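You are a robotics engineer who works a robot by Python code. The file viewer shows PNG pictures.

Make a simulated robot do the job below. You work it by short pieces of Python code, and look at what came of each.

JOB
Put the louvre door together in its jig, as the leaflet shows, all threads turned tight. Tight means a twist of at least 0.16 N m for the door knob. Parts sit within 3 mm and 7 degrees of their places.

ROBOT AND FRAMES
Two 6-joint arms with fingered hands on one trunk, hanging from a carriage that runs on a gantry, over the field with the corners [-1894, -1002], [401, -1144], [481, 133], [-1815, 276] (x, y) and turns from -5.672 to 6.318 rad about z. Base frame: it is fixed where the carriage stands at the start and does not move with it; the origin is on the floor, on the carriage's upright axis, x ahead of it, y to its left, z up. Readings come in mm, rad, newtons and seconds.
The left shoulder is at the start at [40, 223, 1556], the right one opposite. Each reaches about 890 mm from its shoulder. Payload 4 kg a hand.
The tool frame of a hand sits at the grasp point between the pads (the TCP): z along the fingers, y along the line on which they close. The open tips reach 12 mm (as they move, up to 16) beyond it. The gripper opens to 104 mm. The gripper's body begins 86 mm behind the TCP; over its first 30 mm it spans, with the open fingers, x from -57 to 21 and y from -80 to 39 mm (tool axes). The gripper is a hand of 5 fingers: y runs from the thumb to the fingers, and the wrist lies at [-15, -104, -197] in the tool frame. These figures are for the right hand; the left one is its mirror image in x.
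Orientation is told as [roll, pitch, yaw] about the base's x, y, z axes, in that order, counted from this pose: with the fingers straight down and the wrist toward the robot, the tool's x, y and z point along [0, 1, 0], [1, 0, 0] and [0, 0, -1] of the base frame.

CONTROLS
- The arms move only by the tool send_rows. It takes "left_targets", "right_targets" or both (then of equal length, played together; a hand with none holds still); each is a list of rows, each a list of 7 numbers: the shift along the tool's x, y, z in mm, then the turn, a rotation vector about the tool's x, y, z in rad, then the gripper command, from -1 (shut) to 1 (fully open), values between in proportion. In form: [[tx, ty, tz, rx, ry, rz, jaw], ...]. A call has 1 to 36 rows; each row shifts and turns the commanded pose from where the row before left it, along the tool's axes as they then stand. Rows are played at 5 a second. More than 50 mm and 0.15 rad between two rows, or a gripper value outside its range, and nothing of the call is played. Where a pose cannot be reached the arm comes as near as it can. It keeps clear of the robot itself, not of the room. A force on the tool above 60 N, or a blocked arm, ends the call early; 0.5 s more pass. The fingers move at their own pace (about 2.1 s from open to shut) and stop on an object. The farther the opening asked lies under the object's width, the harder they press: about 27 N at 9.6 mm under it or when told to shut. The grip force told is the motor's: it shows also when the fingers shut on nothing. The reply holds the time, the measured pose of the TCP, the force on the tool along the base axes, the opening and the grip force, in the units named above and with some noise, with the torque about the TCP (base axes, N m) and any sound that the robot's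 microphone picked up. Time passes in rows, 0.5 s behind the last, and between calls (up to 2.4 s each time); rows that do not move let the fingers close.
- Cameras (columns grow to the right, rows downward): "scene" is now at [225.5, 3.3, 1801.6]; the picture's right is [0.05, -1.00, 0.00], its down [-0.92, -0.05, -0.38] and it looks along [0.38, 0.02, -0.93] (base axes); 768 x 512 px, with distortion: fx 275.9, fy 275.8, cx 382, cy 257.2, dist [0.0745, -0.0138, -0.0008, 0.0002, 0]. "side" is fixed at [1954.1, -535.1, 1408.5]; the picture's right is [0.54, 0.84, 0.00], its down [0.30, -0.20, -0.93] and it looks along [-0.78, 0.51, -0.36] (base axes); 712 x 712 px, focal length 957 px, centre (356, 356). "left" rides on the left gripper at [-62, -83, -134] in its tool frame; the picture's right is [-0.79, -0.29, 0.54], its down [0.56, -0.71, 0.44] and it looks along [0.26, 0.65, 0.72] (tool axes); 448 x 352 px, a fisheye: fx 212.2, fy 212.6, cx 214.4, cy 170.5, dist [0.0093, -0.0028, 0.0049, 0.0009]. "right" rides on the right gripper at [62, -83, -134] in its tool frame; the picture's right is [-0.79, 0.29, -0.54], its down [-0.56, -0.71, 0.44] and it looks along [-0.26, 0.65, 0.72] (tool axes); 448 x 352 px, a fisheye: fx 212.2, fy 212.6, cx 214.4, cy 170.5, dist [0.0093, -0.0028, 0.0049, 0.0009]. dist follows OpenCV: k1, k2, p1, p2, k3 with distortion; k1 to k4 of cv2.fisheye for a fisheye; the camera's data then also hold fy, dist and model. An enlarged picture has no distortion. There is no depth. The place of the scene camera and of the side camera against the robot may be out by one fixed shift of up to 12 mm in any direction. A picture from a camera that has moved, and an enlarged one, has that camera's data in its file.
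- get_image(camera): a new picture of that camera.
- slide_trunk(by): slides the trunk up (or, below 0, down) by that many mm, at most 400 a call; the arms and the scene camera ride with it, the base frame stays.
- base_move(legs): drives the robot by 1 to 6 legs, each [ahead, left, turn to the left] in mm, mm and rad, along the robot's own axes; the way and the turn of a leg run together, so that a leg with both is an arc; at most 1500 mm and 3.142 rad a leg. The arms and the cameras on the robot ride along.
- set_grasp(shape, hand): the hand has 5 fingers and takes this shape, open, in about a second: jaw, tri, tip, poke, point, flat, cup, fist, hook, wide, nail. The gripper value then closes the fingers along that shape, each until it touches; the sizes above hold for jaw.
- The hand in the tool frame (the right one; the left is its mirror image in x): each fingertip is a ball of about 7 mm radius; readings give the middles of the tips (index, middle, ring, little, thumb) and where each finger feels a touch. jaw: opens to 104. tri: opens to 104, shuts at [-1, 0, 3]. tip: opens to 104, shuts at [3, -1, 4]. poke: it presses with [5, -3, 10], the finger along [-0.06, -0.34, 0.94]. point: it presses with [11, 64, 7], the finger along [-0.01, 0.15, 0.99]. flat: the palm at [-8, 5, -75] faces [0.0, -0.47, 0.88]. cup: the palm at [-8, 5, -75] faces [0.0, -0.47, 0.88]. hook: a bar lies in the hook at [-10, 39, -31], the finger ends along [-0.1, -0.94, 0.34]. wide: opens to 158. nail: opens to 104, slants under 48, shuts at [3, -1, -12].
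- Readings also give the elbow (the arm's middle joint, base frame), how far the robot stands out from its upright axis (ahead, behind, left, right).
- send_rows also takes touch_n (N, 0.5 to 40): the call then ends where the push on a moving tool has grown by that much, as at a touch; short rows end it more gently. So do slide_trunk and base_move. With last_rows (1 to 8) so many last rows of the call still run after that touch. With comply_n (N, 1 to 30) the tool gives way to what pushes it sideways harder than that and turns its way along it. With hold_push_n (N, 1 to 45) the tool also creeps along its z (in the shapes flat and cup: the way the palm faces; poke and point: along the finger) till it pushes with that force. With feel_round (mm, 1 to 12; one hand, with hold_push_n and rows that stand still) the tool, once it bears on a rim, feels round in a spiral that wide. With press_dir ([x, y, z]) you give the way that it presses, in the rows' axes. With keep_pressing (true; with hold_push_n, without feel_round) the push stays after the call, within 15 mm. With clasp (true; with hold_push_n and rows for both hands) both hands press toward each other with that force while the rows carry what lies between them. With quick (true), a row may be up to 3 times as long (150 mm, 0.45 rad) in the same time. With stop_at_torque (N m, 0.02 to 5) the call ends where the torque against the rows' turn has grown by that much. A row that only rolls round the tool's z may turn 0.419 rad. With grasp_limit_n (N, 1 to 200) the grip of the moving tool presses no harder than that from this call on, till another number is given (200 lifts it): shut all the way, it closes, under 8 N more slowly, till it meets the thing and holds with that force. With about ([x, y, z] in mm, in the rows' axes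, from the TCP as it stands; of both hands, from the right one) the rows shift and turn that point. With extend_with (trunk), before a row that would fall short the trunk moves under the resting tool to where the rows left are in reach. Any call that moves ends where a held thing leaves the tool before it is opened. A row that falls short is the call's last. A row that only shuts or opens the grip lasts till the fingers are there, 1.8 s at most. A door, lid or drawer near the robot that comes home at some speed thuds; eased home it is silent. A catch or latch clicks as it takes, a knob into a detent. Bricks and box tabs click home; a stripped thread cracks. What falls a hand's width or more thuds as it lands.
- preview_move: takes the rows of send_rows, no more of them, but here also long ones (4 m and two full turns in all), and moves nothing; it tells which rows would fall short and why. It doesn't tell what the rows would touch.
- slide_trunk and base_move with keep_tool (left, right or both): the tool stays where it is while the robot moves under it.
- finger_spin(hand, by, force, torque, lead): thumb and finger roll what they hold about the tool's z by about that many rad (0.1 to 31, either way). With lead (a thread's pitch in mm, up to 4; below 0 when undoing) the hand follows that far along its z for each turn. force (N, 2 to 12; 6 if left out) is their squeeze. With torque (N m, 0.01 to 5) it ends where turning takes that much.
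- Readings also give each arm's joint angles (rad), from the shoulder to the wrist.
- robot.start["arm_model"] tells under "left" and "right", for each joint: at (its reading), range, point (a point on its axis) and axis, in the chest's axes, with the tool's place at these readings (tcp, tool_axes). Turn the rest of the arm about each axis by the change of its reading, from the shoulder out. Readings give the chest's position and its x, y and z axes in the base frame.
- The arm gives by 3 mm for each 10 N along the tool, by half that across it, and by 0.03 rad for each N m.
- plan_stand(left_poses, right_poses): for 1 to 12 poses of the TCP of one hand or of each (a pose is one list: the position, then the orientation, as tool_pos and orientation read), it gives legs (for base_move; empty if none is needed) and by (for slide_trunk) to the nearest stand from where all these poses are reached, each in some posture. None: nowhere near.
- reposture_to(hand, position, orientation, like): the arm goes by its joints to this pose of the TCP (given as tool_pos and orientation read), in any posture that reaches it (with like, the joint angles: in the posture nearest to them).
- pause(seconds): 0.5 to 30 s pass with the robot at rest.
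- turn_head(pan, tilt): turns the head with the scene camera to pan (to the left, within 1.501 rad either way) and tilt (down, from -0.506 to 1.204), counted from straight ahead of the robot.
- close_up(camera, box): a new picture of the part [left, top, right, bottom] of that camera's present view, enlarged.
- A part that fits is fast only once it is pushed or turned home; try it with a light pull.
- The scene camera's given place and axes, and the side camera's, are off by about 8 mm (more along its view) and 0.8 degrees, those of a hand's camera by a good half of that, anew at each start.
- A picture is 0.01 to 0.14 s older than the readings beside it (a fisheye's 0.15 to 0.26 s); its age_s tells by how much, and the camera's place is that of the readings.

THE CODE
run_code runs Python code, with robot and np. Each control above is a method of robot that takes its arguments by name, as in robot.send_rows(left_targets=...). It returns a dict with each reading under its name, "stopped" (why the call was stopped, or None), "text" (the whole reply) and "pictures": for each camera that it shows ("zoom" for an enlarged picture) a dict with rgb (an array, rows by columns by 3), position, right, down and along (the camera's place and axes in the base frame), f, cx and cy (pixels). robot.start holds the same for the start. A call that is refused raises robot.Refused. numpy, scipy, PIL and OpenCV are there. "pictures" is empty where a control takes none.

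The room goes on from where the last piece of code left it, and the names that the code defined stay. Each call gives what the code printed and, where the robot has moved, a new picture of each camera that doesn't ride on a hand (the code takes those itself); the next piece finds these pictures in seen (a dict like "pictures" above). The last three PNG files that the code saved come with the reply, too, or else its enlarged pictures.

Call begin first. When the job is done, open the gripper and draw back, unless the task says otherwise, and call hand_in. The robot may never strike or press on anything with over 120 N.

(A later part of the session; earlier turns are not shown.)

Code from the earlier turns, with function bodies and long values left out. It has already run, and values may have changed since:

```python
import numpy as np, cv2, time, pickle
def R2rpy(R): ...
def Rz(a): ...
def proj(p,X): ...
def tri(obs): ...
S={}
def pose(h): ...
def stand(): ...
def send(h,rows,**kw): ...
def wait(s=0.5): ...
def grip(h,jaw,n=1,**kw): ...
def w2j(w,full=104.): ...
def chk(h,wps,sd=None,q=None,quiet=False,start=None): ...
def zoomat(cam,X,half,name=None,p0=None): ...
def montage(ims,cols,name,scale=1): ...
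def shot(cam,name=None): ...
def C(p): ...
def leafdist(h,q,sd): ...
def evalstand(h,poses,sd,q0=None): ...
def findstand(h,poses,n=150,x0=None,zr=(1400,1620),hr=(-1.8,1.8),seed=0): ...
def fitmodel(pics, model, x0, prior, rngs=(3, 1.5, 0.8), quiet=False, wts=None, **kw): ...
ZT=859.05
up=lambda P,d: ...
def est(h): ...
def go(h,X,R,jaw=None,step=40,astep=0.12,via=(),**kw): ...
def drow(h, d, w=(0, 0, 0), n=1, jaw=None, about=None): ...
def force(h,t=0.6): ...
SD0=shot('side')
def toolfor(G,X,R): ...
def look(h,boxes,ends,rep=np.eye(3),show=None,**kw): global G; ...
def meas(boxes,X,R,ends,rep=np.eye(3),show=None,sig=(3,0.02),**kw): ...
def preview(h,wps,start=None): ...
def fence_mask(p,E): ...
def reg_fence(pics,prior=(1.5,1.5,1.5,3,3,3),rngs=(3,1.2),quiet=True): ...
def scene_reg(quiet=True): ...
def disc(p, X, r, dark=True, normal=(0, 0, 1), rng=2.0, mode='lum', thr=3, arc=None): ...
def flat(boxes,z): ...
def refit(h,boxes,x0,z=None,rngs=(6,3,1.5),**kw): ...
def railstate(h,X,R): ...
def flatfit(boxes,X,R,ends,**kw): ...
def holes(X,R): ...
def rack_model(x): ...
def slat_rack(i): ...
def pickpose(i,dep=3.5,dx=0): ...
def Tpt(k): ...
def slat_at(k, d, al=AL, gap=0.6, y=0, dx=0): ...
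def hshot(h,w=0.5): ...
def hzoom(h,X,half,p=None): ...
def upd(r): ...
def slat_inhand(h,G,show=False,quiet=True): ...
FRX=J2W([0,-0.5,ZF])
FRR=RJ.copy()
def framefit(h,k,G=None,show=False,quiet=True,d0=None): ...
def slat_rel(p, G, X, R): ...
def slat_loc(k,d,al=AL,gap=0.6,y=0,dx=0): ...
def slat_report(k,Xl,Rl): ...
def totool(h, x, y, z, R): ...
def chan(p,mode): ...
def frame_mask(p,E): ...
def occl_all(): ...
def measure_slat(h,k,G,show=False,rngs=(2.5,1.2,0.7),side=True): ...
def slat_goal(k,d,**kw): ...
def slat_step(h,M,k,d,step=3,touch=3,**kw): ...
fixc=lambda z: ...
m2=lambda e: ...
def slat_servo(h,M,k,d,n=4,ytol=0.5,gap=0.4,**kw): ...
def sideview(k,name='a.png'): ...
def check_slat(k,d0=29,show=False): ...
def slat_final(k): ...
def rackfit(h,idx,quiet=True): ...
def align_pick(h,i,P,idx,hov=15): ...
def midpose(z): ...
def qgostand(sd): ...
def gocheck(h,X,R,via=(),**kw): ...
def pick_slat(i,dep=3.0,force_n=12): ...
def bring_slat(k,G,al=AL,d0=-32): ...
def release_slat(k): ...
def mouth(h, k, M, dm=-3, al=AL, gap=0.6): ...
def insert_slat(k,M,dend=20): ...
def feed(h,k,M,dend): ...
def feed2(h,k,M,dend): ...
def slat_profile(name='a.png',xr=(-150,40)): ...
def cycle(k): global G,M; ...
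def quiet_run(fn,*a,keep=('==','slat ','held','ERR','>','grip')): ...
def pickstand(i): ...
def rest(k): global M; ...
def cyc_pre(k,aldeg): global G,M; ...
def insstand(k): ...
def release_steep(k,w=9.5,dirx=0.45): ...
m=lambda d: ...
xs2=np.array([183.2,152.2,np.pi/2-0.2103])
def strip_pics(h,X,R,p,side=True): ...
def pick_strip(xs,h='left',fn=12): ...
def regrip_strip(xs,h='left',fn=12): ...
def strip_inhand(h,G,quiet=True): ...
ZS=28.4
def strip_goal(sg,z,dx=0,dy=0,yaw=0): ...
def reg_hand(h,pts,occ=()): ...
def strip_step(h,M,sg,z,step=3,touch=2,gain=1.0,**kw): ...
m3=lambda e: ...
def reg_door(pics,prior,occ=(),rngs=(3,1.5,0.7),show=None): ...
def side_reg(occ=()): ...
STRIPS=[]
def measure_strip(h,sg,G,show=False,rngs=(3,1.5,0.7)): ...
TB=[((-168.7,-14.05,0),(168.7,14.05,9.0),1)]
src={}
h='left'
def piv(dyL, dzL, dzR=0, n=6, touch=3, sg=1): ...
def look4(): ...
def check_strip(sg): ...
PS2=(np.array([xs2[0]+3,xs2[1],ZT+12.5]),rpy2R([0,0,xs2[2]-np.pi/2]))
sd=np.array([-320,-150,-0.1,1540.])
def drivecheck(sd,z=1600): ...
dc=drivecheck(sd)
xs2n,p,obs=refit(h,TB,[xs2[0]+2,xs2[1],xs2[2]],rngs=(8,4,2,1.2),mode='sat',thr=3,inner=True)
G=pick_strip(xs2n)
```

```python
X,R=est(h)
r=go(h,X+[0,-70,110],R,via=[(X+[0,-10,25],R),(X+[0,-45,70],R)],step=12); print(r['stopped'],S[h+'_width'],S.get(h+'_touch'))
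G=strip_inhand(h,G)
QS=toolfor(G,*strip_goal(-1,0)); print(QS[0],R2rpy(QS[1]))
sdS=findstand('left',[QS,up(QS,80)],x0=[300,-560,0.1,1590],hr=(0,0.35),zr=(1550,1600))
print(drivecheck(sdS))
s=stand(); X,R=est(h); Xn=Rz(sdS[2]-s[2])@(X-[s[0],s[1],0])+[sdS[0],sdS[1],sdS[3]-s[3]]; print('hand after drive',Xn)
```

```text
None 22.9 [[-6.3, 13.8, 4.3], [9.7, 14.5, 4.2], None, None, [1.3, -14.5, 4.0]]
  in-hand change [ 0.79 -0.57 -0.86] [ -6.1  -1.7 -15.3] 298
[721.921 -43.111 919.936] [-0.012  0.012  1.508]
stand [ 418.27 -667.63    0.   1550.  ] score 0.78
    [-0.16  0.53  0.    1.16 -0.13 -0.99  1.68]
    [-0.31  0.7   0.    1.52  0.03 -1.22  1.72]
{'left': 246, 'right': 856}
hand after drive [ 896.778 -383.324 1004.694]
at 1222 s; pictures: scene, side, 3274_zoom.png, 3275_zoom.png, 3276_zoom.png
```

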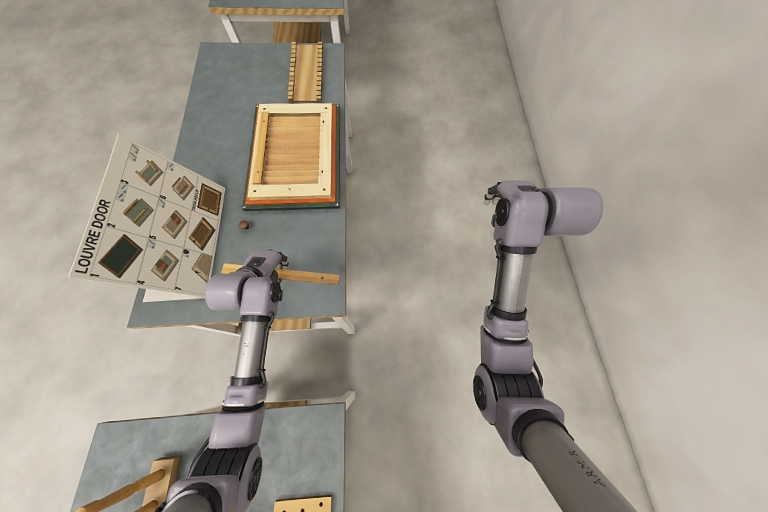

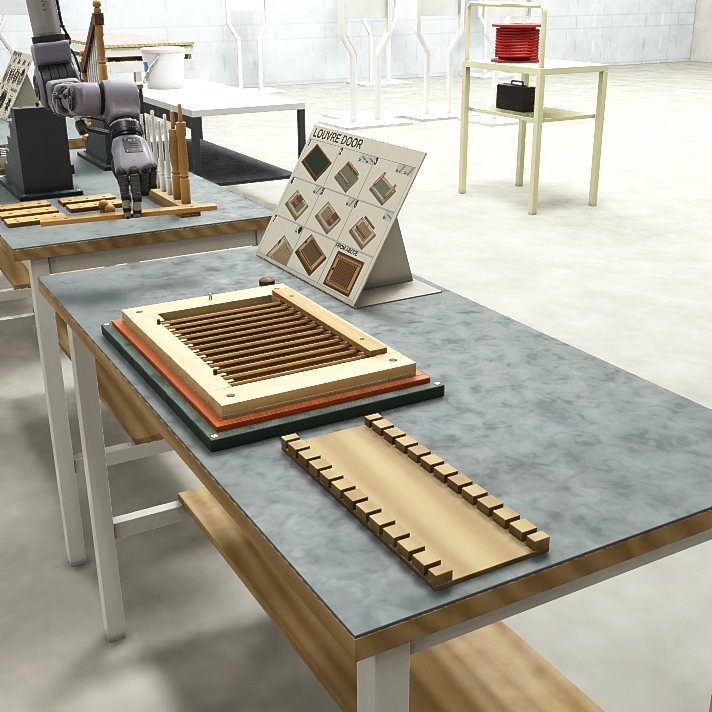

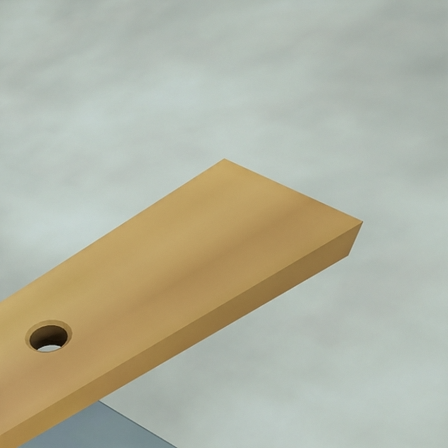

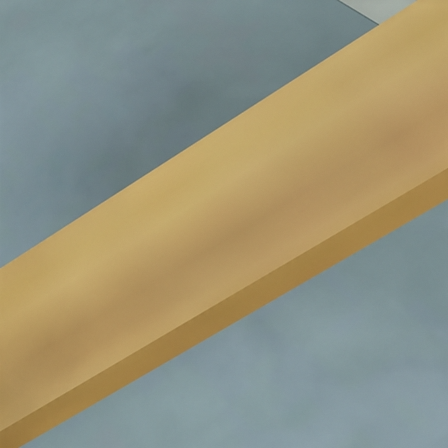

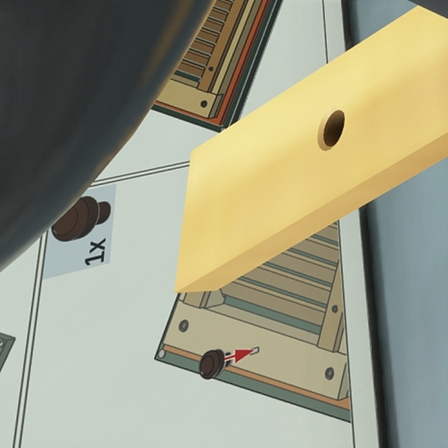

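```python
sdS=np.array([385,-625,0,1570.]); print(evalstand('left',[QS,up(QS,80)],sdS))
sdM=np.array([330,-340,0,1600.]); print(drivecheck(sdM))
qgostand(sdM); print(stand(),pose(h)[0],S[h+'_width'],S.get(h+'_touch'))
s=stand()
T=(QS[0]+[s[0]-sdS[0],s[1]-sdS[1]-110,0],QS[1]); T[0][2]=1040
ok,out=chk(h,[T],quiet=True); print(T[0],ok,min(leafdist(h,o[0],stand()) for o in out),np.round(out[-1][0],2))
```

```text
(np.float64(0.6628754581053917), [array([-0.047,  0.413,  0.   ,  1.068, -0.264, -0.998,  1.682]), array([-0.175,  0.529,  0.   ,  1.446, -0.12 , -1.259,  1.648])])
{'left': 246, 'right': 847}
[ 332.6   -338.4      0.016 1600.1  ] [ 807.3  -44.4 1054.9] 22.4 [[-7.2, 14.3, 3.8], [10.5, 14.1, 3.7], None, None, [0.9, -13.6, 4.8]]
[ 669.521  133.489 1040.   ] True 239.68124776732236 [-0.18  0.26  0.    1.63 -0.38 -1.43  1.6 ]
at 1228 s; pictures: scene, side
```

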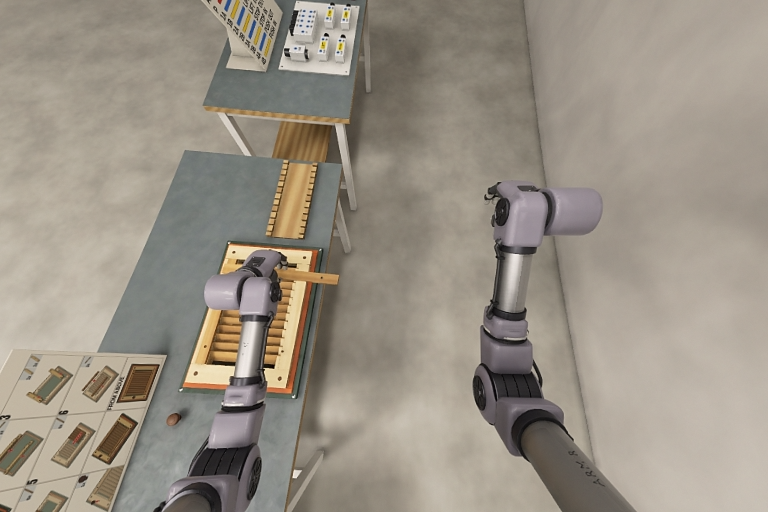

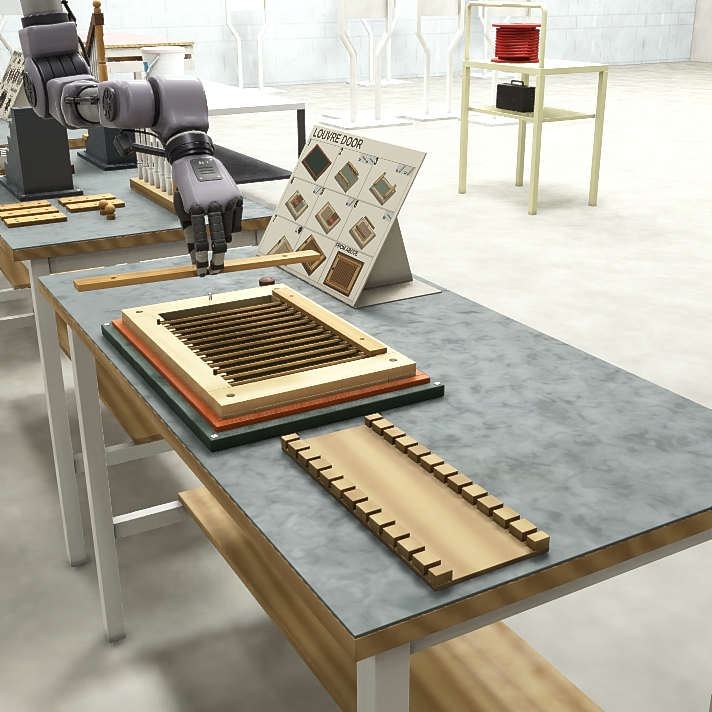

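```python
T2=(T[0]+[0,85,0],T[1])
gocheck(h,*T2,via=[(T[0]+[30,-40,5],T[1])],step=15,astep=0.06)
print(S[h+'_width'],S.get(h+'_touch'))
qgostand(sdS); print(stand(),pose(h)[0],S[h+'_width'],S.get(h+'_touch'))
G=strip_inhand(h,G); QS=toolfor(G,*strip_goal(-1,0))
gocheck(h,*up(QS,35),step=10,astep=0.04)
G=strip_inhand(h,G); X,R=est(h)
FS=side_reg([(X+R@G[0],R@G[1],[TB[0][:2]])]+STRIPS)
M=measure_strip(h,-1,G,show=True)
```

```text
22.7 [[-7.0, 13.9, 4.4], [10.5, 14.6, 3.6], None, None, [0.8, -13.5, 3.8]]
[ 384.1   -628.8     -0.003 1567.6  ] [ 729.7  -78.7 1010.4] 23.5 [[-7.2, 14.0, 4.2], [9.6, 14.1, 4.8], None, None, [0.6, -14.5, 3.7]]
  in-hand change [-0.52  0.14 -0.13] [-44.9  32.2  10.1] 263
  in-hand change [ 0.3   0.04 -0.1 ] [-4.5  1.1 -0.3] 269
  [n 663 625 cam [-0.7 -0.2 -0.3] slip [-1.3  0.4  1. ] [  2.  -4. -15.] F [ 0.1 -0.2 -1.1]] holes L [ 0.8  0.3 36. ] R [ 0.7 -4.2 36.9] (hand cam [-1.7 -4.4]) roll -0.1
at 1242 s; pictures: scene, side, a.png
```

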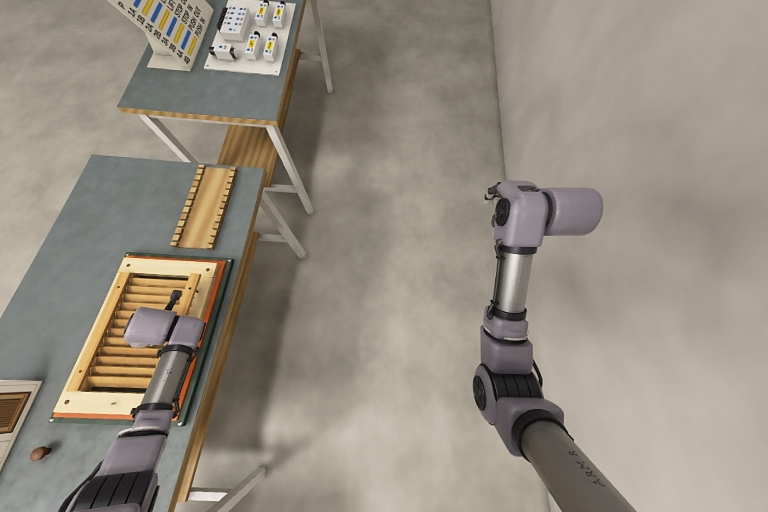

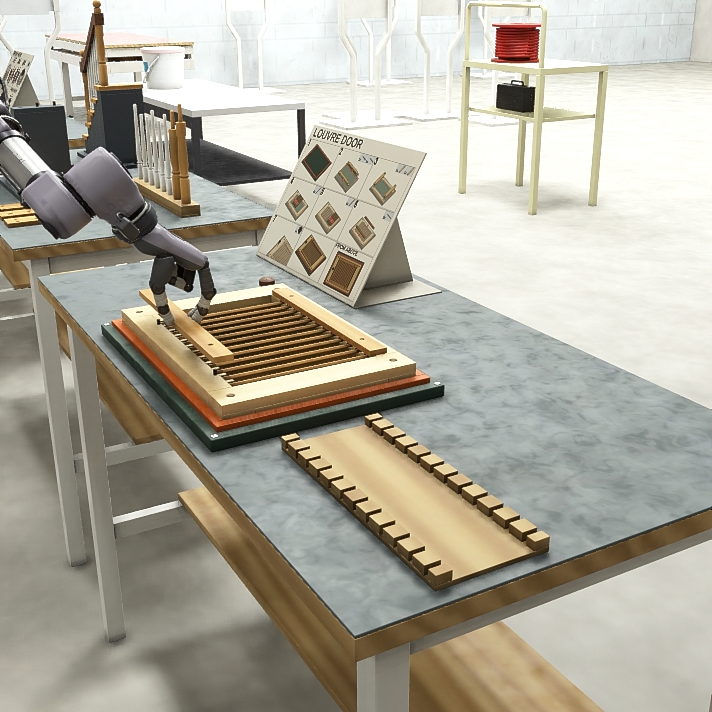

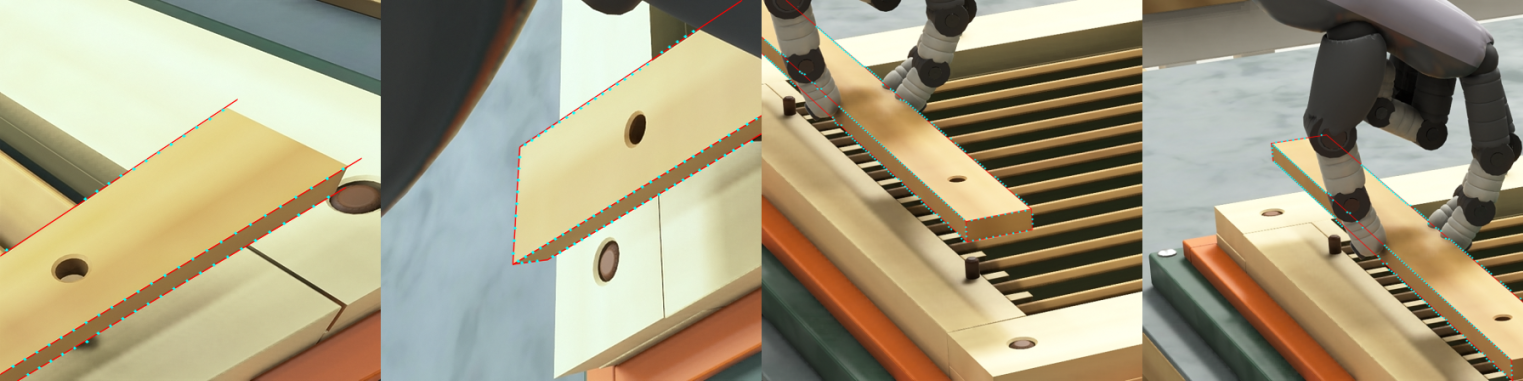

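```python
zs=[FS(C(zoomat('side',FRX+FRR@[a,-115.7,ZS+5],20,p0=C(SD0)))) for a in(-120.6,120.6)]
ims=[]
for z_,a in zip(zs,(-120.6,120.6)):
    im=z_['rgb'].copy()
    for zz,rr in((0,3),(8,3),(9,2)):
        an=np.linspace(0,2*np.pi,40); P=FRX+(np.c_[a+rr*np.cos(an),-115.7+rr*np.sin(an),0*an+ZS+zz])@FRR.T
        for u,v in proj(z_,P): cv2.circle(im,(int(round(u)),int(round(v))),1,(0,255,255),-1)
    ims.append(im)
strip_step(h,M,-1,14); M=measure_strip(h,-1,M['G'],show=False)
montage(ims,2,'a.png',0.9)
```

```text
[n 595 541 cam [-0.1  0.8 -0.1] slip [-0.9 -0.   0.2] [-12.  -5.  22.] F [ 0.   0.3 -0.8]] holes L [ 2.1 -2.1 14.8] R [ 2.   3.  12.2] (hand cam [-1.   2.6]) roll -0.8
at 1245 s; pictures: scene, side, a.png
```

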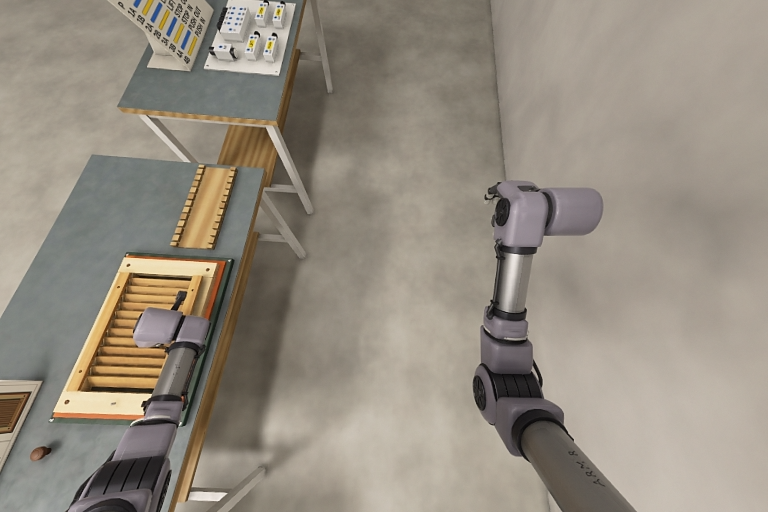

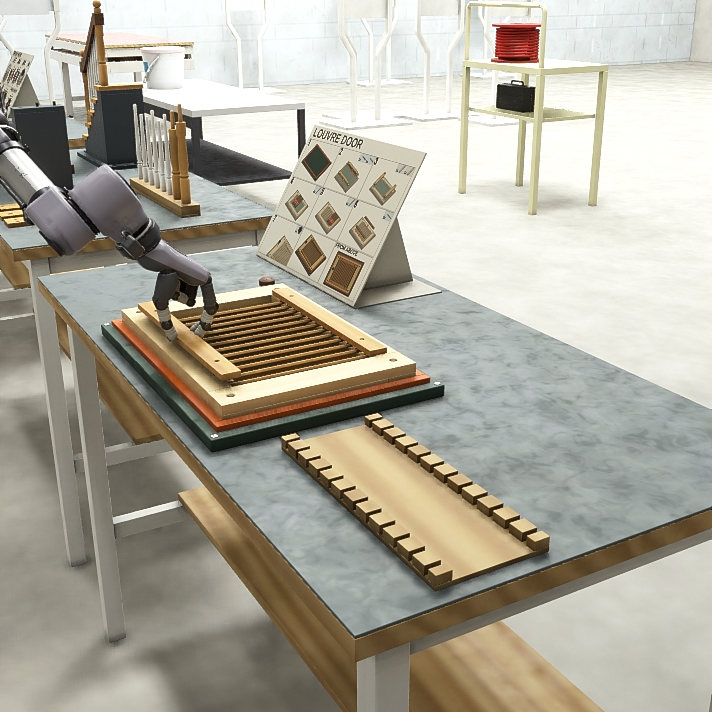

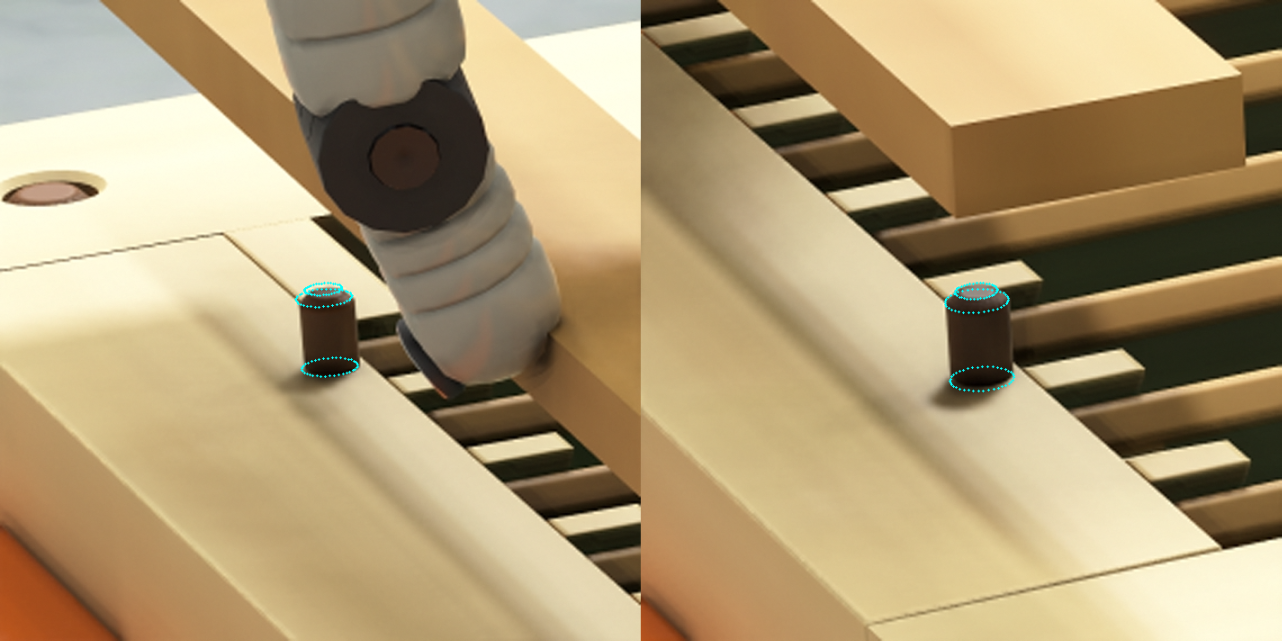

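```python
def holes(M,sg,show=True):
    ps=M['ps']; out=[]; ims=[]
    for a,ph in((120.5,ps[2]),(-120.5,ps[0])):
        P=M['X']+M['R']@[a,0,8.4]
        ch,rh,eh=disc(ph,P,3.35,rng=2.5)
        zs=FS(C(zoomat('side',P,14,p0=C(SD0))))
        cs,rs,es=disc(zs,P,3.35,rng=2.5)
        f=lambda c:FRR.T@(c-FRX)-[-a,sg*115.7,ZS+8.4]
        Pt=tri([ph,zs],[proj(ph,ch),proj(zs,cs)]); Pt=Pt[0] if isinstance(Pt,tuple) else Pt
        print('  hole',a,'hand',np.round(f(ch),1),round(rh,2),round(eh,2),'side',np.round(f(cs),1),round(rs,2),round(es,2),'tri',np.round(f(Pt),1))
        out.append(f(Pt))
        for pp,c in((ph,ch),(zs,cs)):
            im=pp['rgb'].copy(); an=np.linspace(0,2*np.pi,24)
            for u,v in proj(pp,c+3.35*np.c_[np.cos(an),np.sin(an),0*an]): cv2.circle(im,(int(round(u)),int(round(v))),1,(0,255,255),-1)
            ims.append(cv2.resize(im,(448,448),interpolation=cv2.INTER_AREA))
    if show: montage(ims,4,'a.png',0.85)
    return np.array(out)
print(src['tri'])
strip_step(h,M,-1,13,gain=0.7); M=measure_strip(h,-1,M['G'],show=False); Hh=holes(M,-1)
```

```text
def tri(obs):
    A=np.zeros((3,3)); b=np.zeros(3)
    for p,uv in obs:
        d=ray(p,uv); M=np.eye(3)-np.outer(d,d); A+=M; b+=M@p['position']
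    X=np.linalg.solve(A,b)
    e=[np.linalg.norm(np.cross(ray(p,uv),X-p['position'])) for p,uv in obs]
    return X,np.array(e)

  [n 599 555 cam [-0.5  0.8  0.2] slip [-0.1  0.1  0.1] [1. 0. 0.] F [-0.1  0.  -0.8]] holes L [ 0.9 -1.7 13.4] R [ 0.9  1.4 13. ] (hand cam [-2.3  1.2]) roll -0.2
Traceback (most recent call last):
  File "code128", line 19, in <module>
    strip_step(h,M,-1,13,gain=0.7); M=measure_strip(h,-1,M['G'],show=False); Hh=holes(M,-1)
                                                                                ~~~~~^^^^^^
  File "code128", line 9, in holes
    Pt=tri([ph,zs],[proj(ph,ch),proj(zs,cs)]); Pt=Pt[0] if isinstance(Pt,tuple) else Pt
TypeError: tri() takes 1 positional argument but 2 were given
at 1246 s; pictures: scene, side, 3350_zoom.png, 3351_zoom.png, 3352_zoom.png
```

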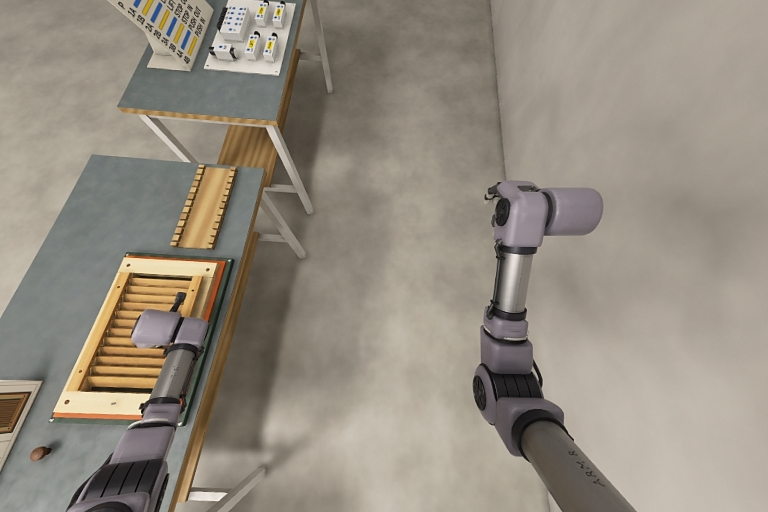

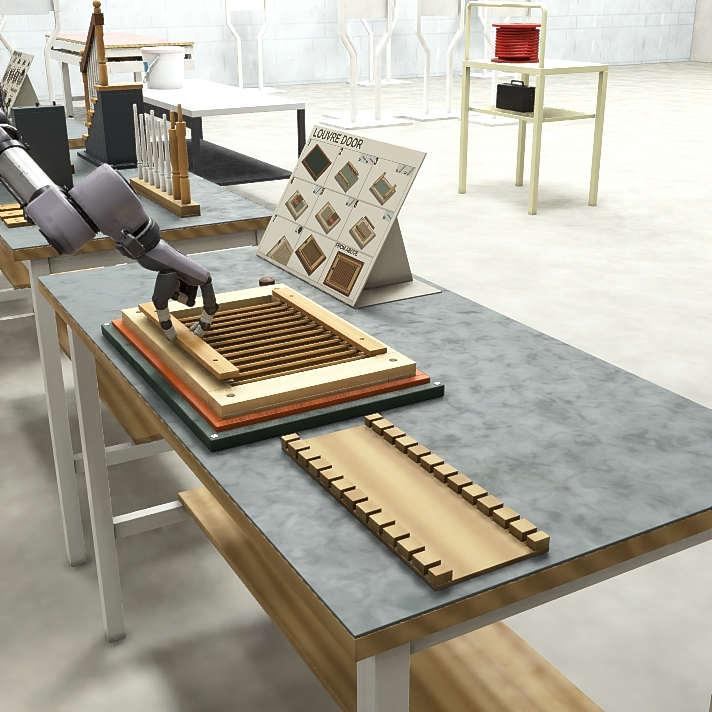

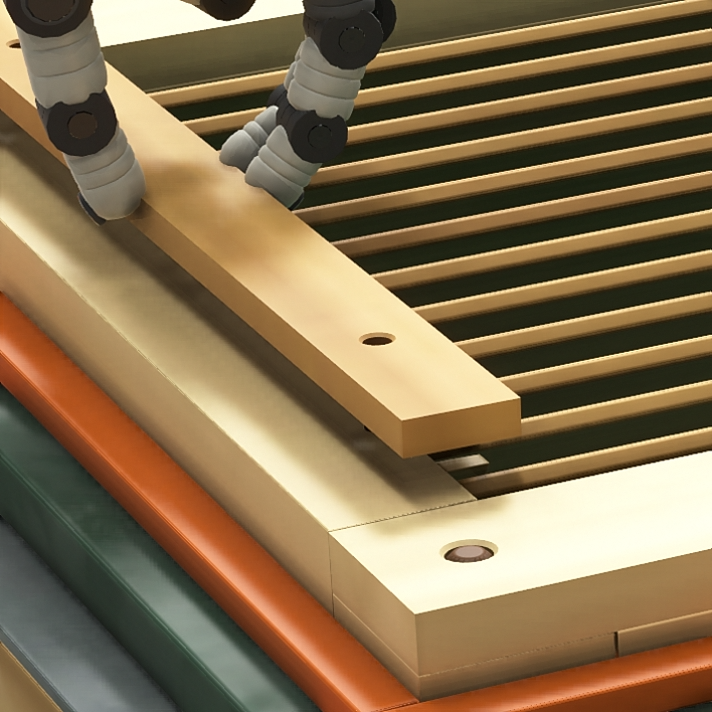

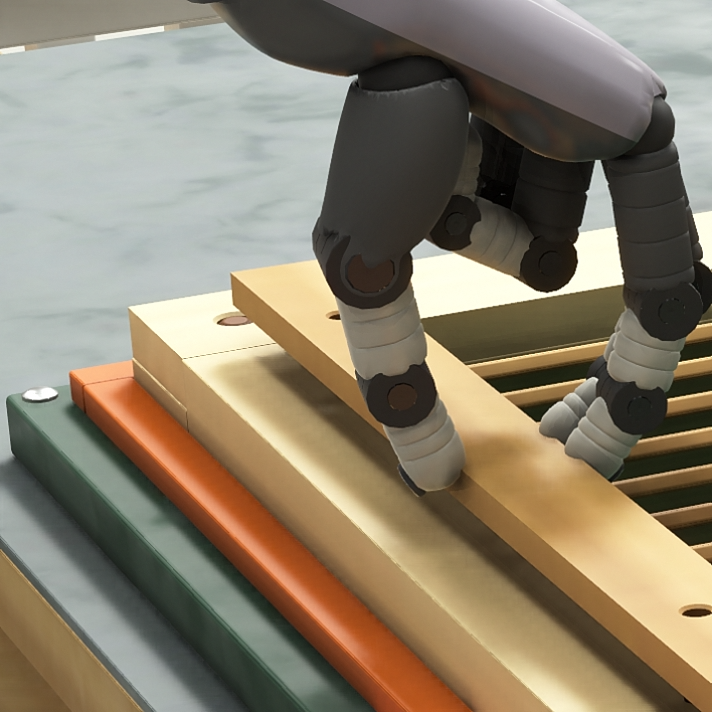

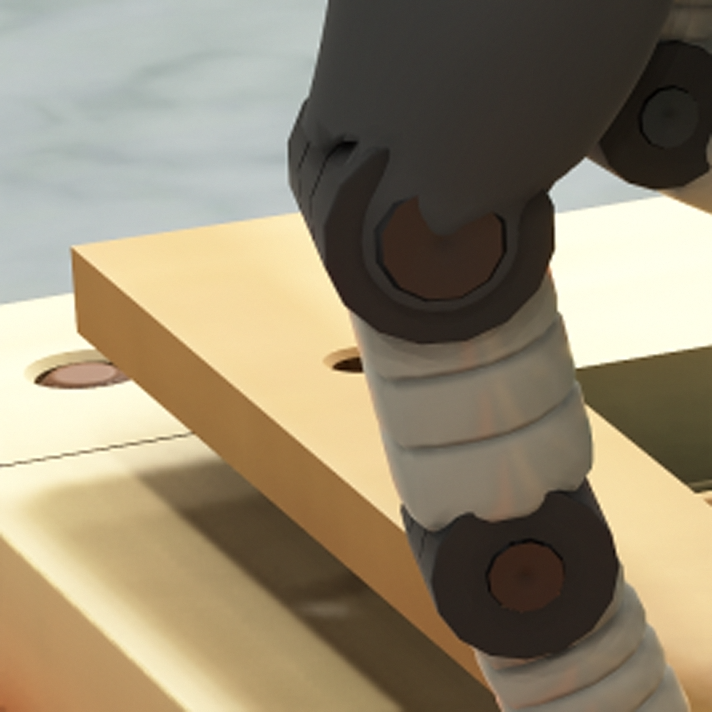

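```python
def holes(M,sg,show=True):
    ps=M['ps']; out=[]; ims=[]
    for a,ph in((120.5,ps[2]),(-120.5,ps[0])):
        P=M['X']+M['R']@[a,0,8.4]
        ch,rh,eh=disc(ph,P,3.35,rng=2.5)
        zs=FS(C(zoomat('side',P,14,p0=C(SD0))))
        cs,rs,es=disc(zs,P,3.35,rng=2.5)
        f=lambda c:FRR.T@(c-FRX)-[-a,sg*115.7,ZS+8.4]
        Pt=tri([(ph,proj(ph,ch)),(zs,proj(zs,cs))])[0]
        print('  hole',a,'hand',np.round(f(ch),1),round(rh,2),round(eh,2),'side',np.round(f(cs),1),round(rs,2),round(es,2),'tri',np.round(f(Pt),1))
        out.append(f(Pt))
        for pp,c in((ph,ch),(zs,cs)):
            im=pp['rgb'].copy(); an=np.linspace(0,2*np.pi,24)
            for u,v in proj(pp,c+3.35*np.c_[np.cos(an),np.sin(an),0*an]): cv2.circle(im,(int(round(u)),int(round(v))),1,(0,255,255),-1)
            ims.append(cv2.resize(im,(448,448),interpolation=cv2.INTER_AREA))
    if show: montage(ims,4,'b.png',0.85)
    return np.array(out)
strip_step(h,M,-1,12,gain=0.9,dx=1.2); M=measure_strip(h,-1,M['G'],show=True); Hh=holes(M,-1)
```

```text
[n 598 530 cam [-0.5 -0.4 -1. ] slip [-0. -0.  0.] [-2. -0.  0.] F [ 0.1 -0.1 -0.4]] holes L [ 1.1 -0.1 12.6] R [ 1.1 -0.2 12.1] (hand cam [-2.2 -0.4]) roll -0.3
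  hole 120.5 hand [ 0.6 -0.4 12.6] 3.23 0.09 side [-0.3 -0.2 12.6] 3.79 0.19 tri [ 1.4 -0.7 13.2]
  hole -120.5 hand [-2.1 -0.4 12.1] 3.33 0.03 side [ 0.9 -0.6 12.1] 2.92 0.23 tri [-1.6  0.3 11. ]
at 1247 s; pictures: scene, side, a.png, b.png
```

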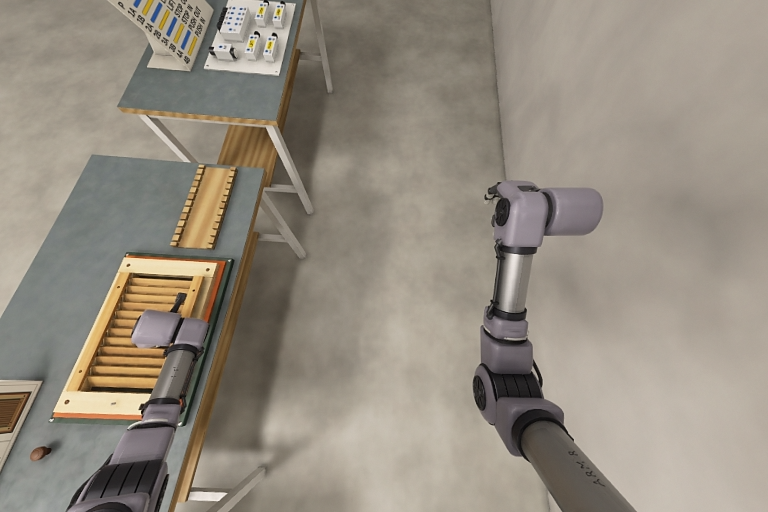

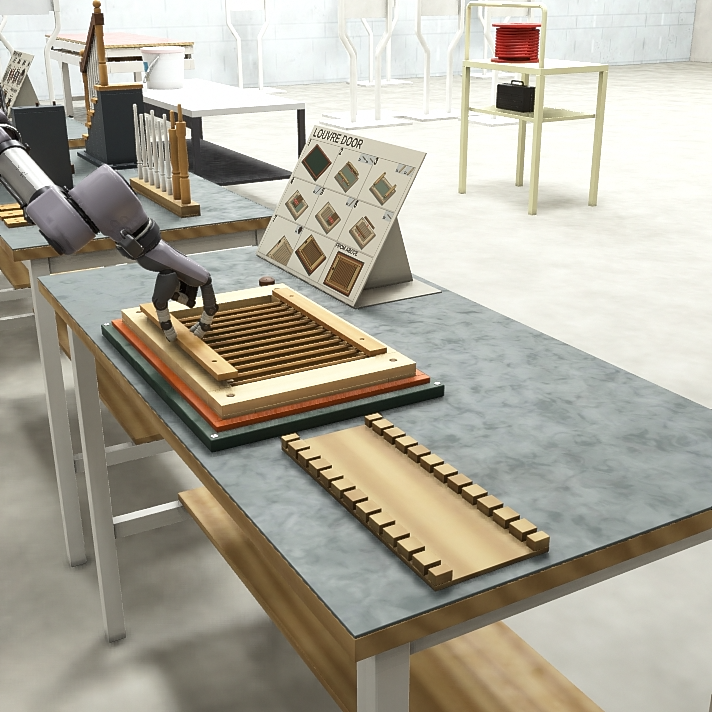

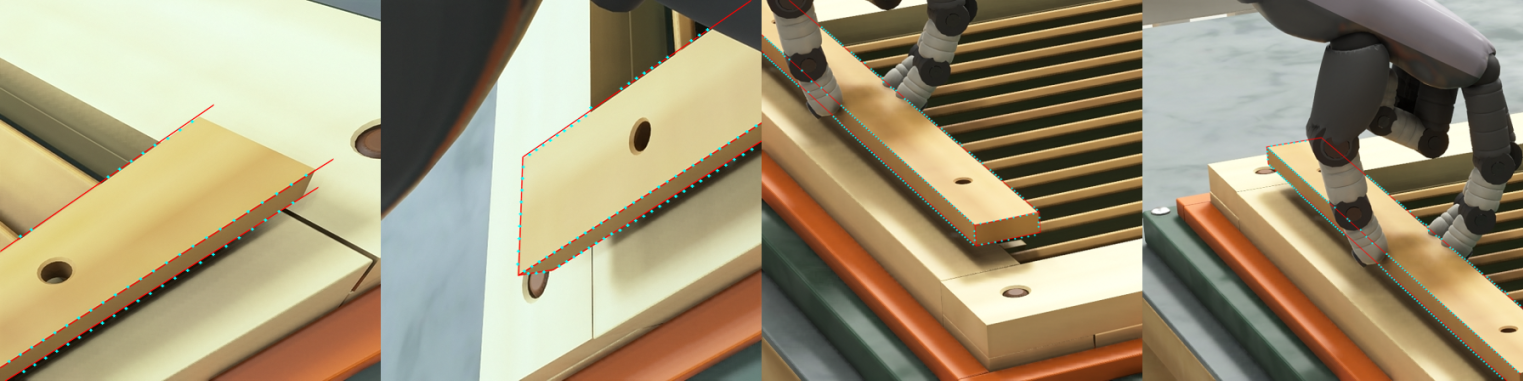

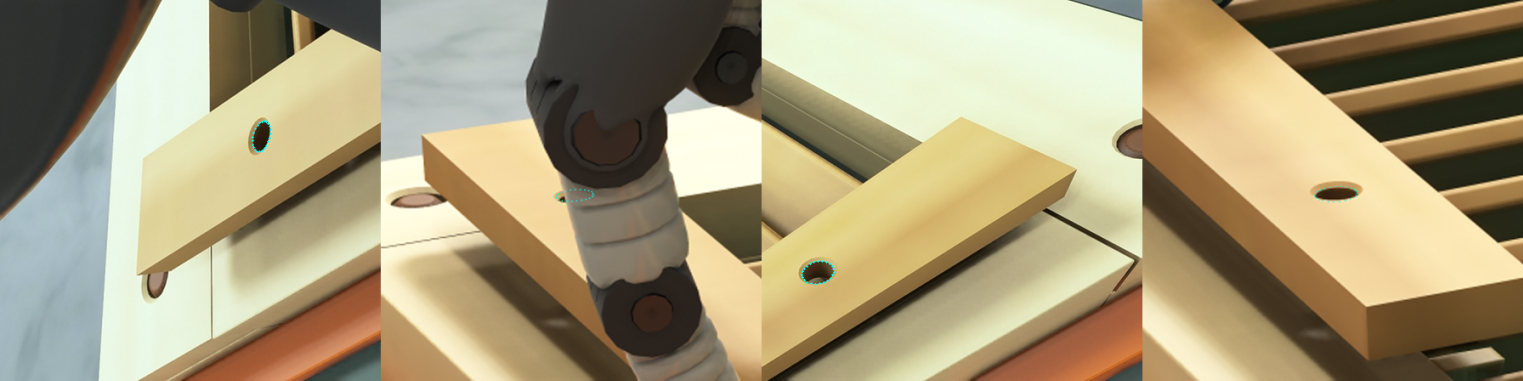

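```python
send(h,drow(h,FRR@[1.1,0,0],n=2)); wait(0.5)
r=send(h,drow(h,[0,0,-6],n=12),touch_n=1.5); print(r['stopped'],force(h))
M=measure_strip(h,-1,M['G'],show=False); Hh=holes(M,-1)
```

```text
stopped in row 12 (left hand): the force on the tool changed by as much as was asked; the commanded pose now lies on the row's line, as far along as the tool got (array([-0.53,  3.81,  5.38]), array([-0.06, -0.05,  0.  ]))
  [n 587 66 cam [ 0.4  0.7 -0.3] slip [-1.1 -1.  -0.1] [ 6. -2.  9.] F [-0.5  4.   5.6]] holes L [3.8 2.9 9.7] R [3.8 4.9 9. ] (hand cam [4.8 4.2]) roll -0.1
  hole 120.5 hand [4.6 0.5 9.7] 3.49 0.53 side [1.6 3.6 9.7] 3.2 0.23 tri [ 6.7  0.9 11.3]
  hole -120.5 hand [6.  5.5 9. ] 3.33 0.37 side [4.2 2.1 9. ] 3.42 0.27 tri [ 5.1  3.2 10.1]
at 1253 s; pictures: scene, side, b.png
```

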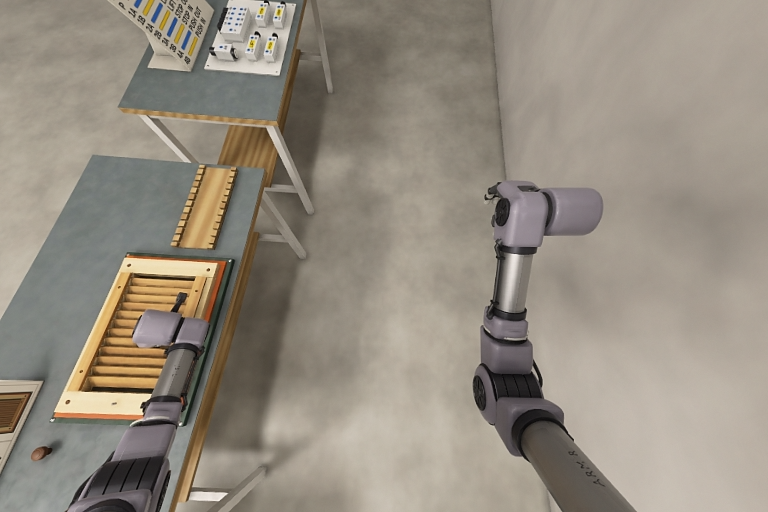

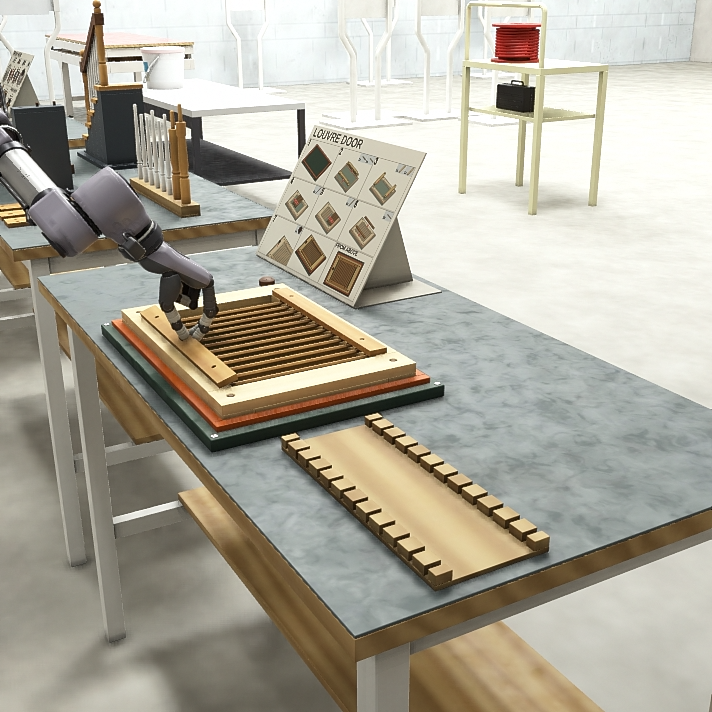

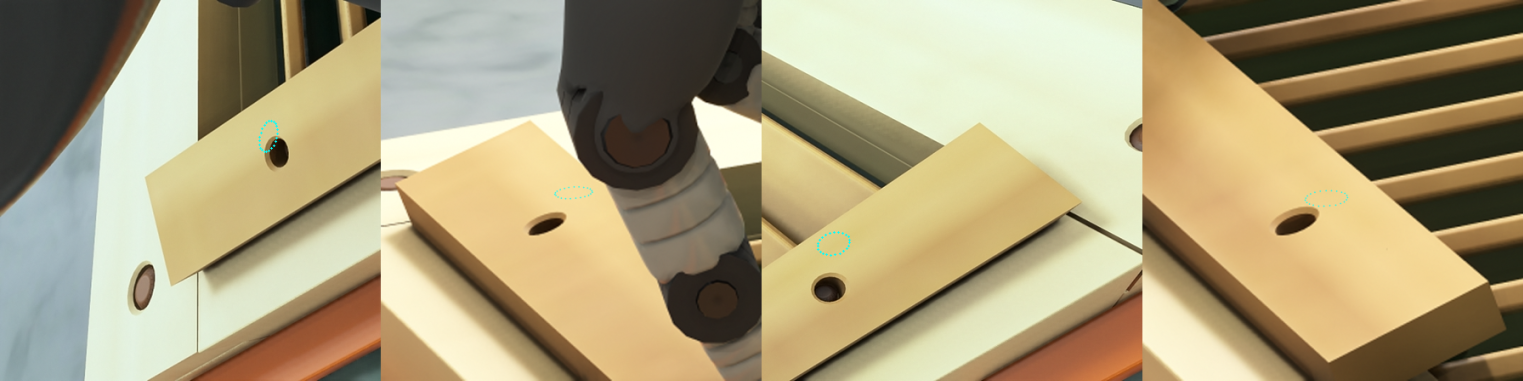

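```python
grip(h,w2j(40),n=5); print(force(h),S[h+'_width'],S.get(h+'_touch'))
Xs,Rs=strip_goal(-1,0)
HL=Xs+Rs@[120.5,0,9]; HR=Xs+Rs@[-120.5,0,9]
look4()
```

```text
(array([-0.46,  0.05, -0.07]), array([ 0.01, -0.02,  0.01])) 39.1 None
at 1256 s; pictures: scene, side, a.png
```

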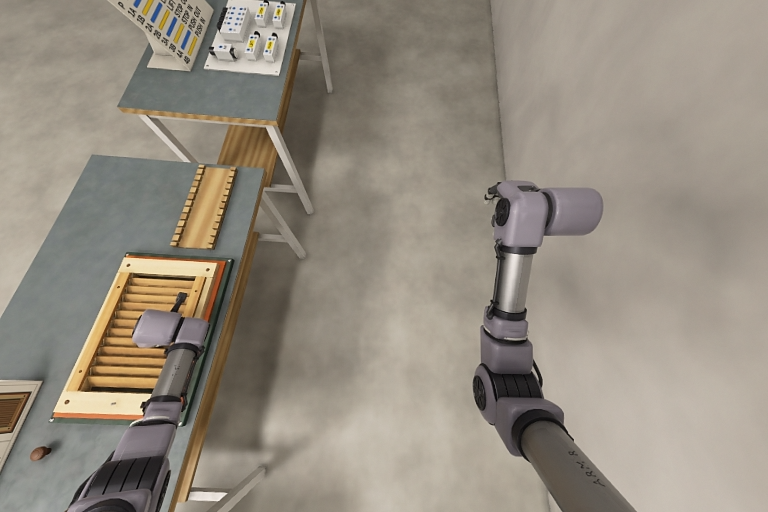

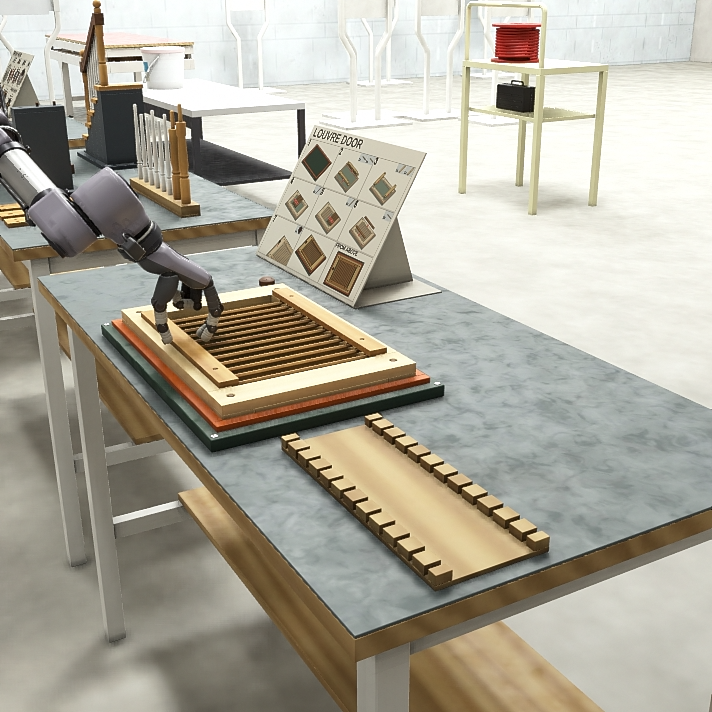

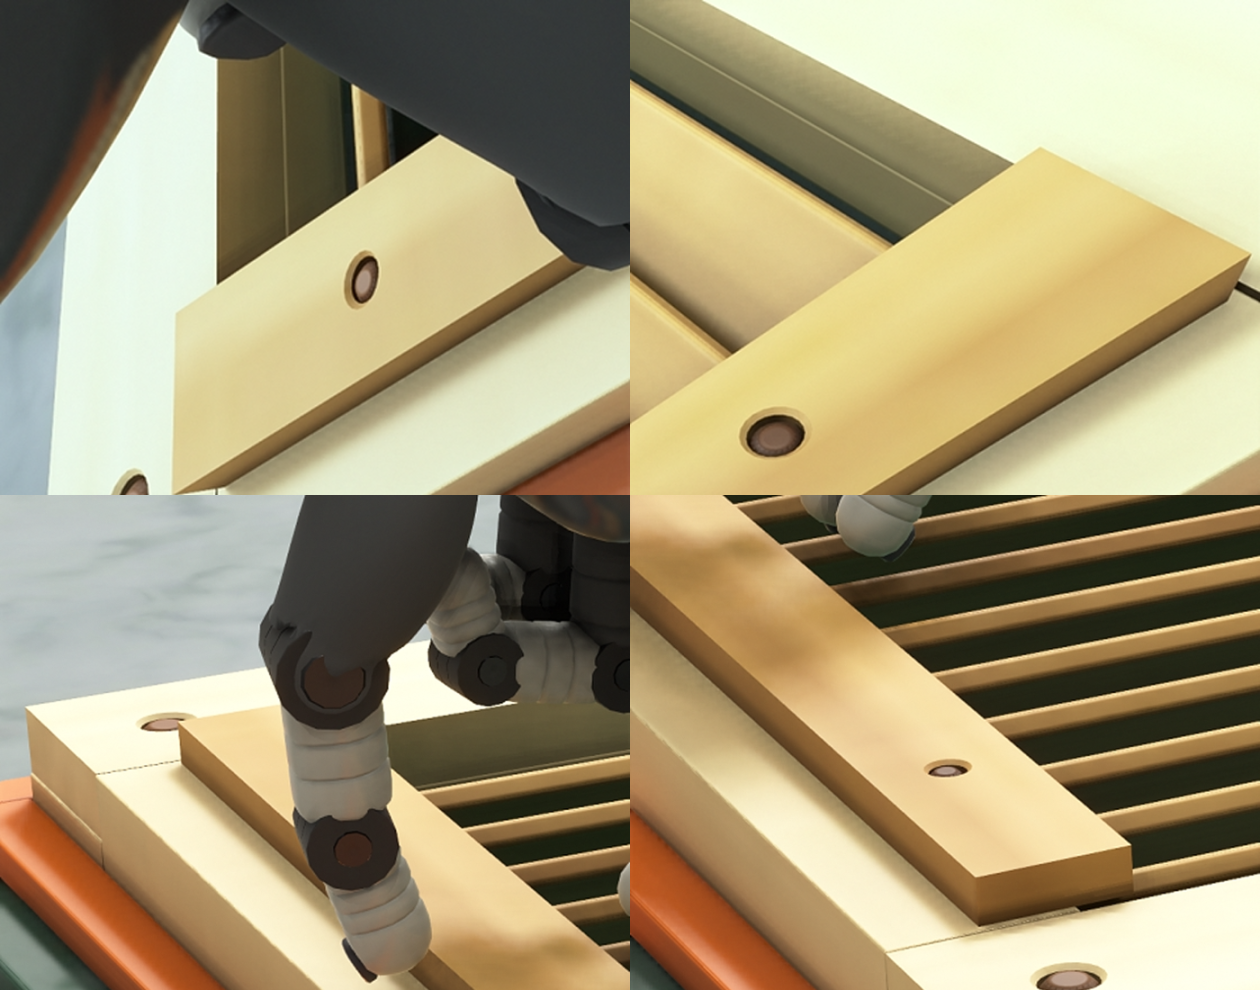

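```python
r=send(h,drow(h,[0,0,50],n=6),touch_n=3); print(r['stopped'])
M2=check_strip(-1); STRIPS.append((M2['X'],M2['R'],[TB[0][:2]]))
STUD=FRX+FRR@[-195.7,0,ZS]; print(STUD)
KN=np.array([420,255,ZT+14.])
z1=zoomat('side',STUD+[0,0,8],12,p0=C(SD0)); z2=zoomat('side',KN,16,p0=C(SD0))
ps_=C(shot('scene')); z3=zoomat('scene',STUD+[0,0,8],16,p0=ps_); z4=zoomat('scene',KN,20,p0=ps_)
montage([cv2.resize(z['rgb'],(600,int(600*z['rgb'].shape[0]/z['rgb'].shape[1])),interpolation=cv2.INTER_AREA) for z in (z1,z2)],2,'b.png',1.0)
montage([cv2.resize(z['rgb'],(600,int(600*z['rgb'].shape[0]/z['rgb'].shape[1])),interpolation=cv2.INTER_AREA) for z in (z3,z4)],2,'c.png',1.0)
```

```text
None
  [n 652 800 cam [ 0.3  0.5 -0.1] slip [-1.3 -1.2  0.7] [-31.  -2.  -0.] F [-0.3 -0.3 -0.1]] holes L [1.  0.7 0.7] R [1.  0.7 0.8] (hand cam [-1.4  0.3]) roll -1.8
[532.154  85.074 905.8  ]
at 1260 s; pictures: scene, side, a.png, b.png, c.png
```

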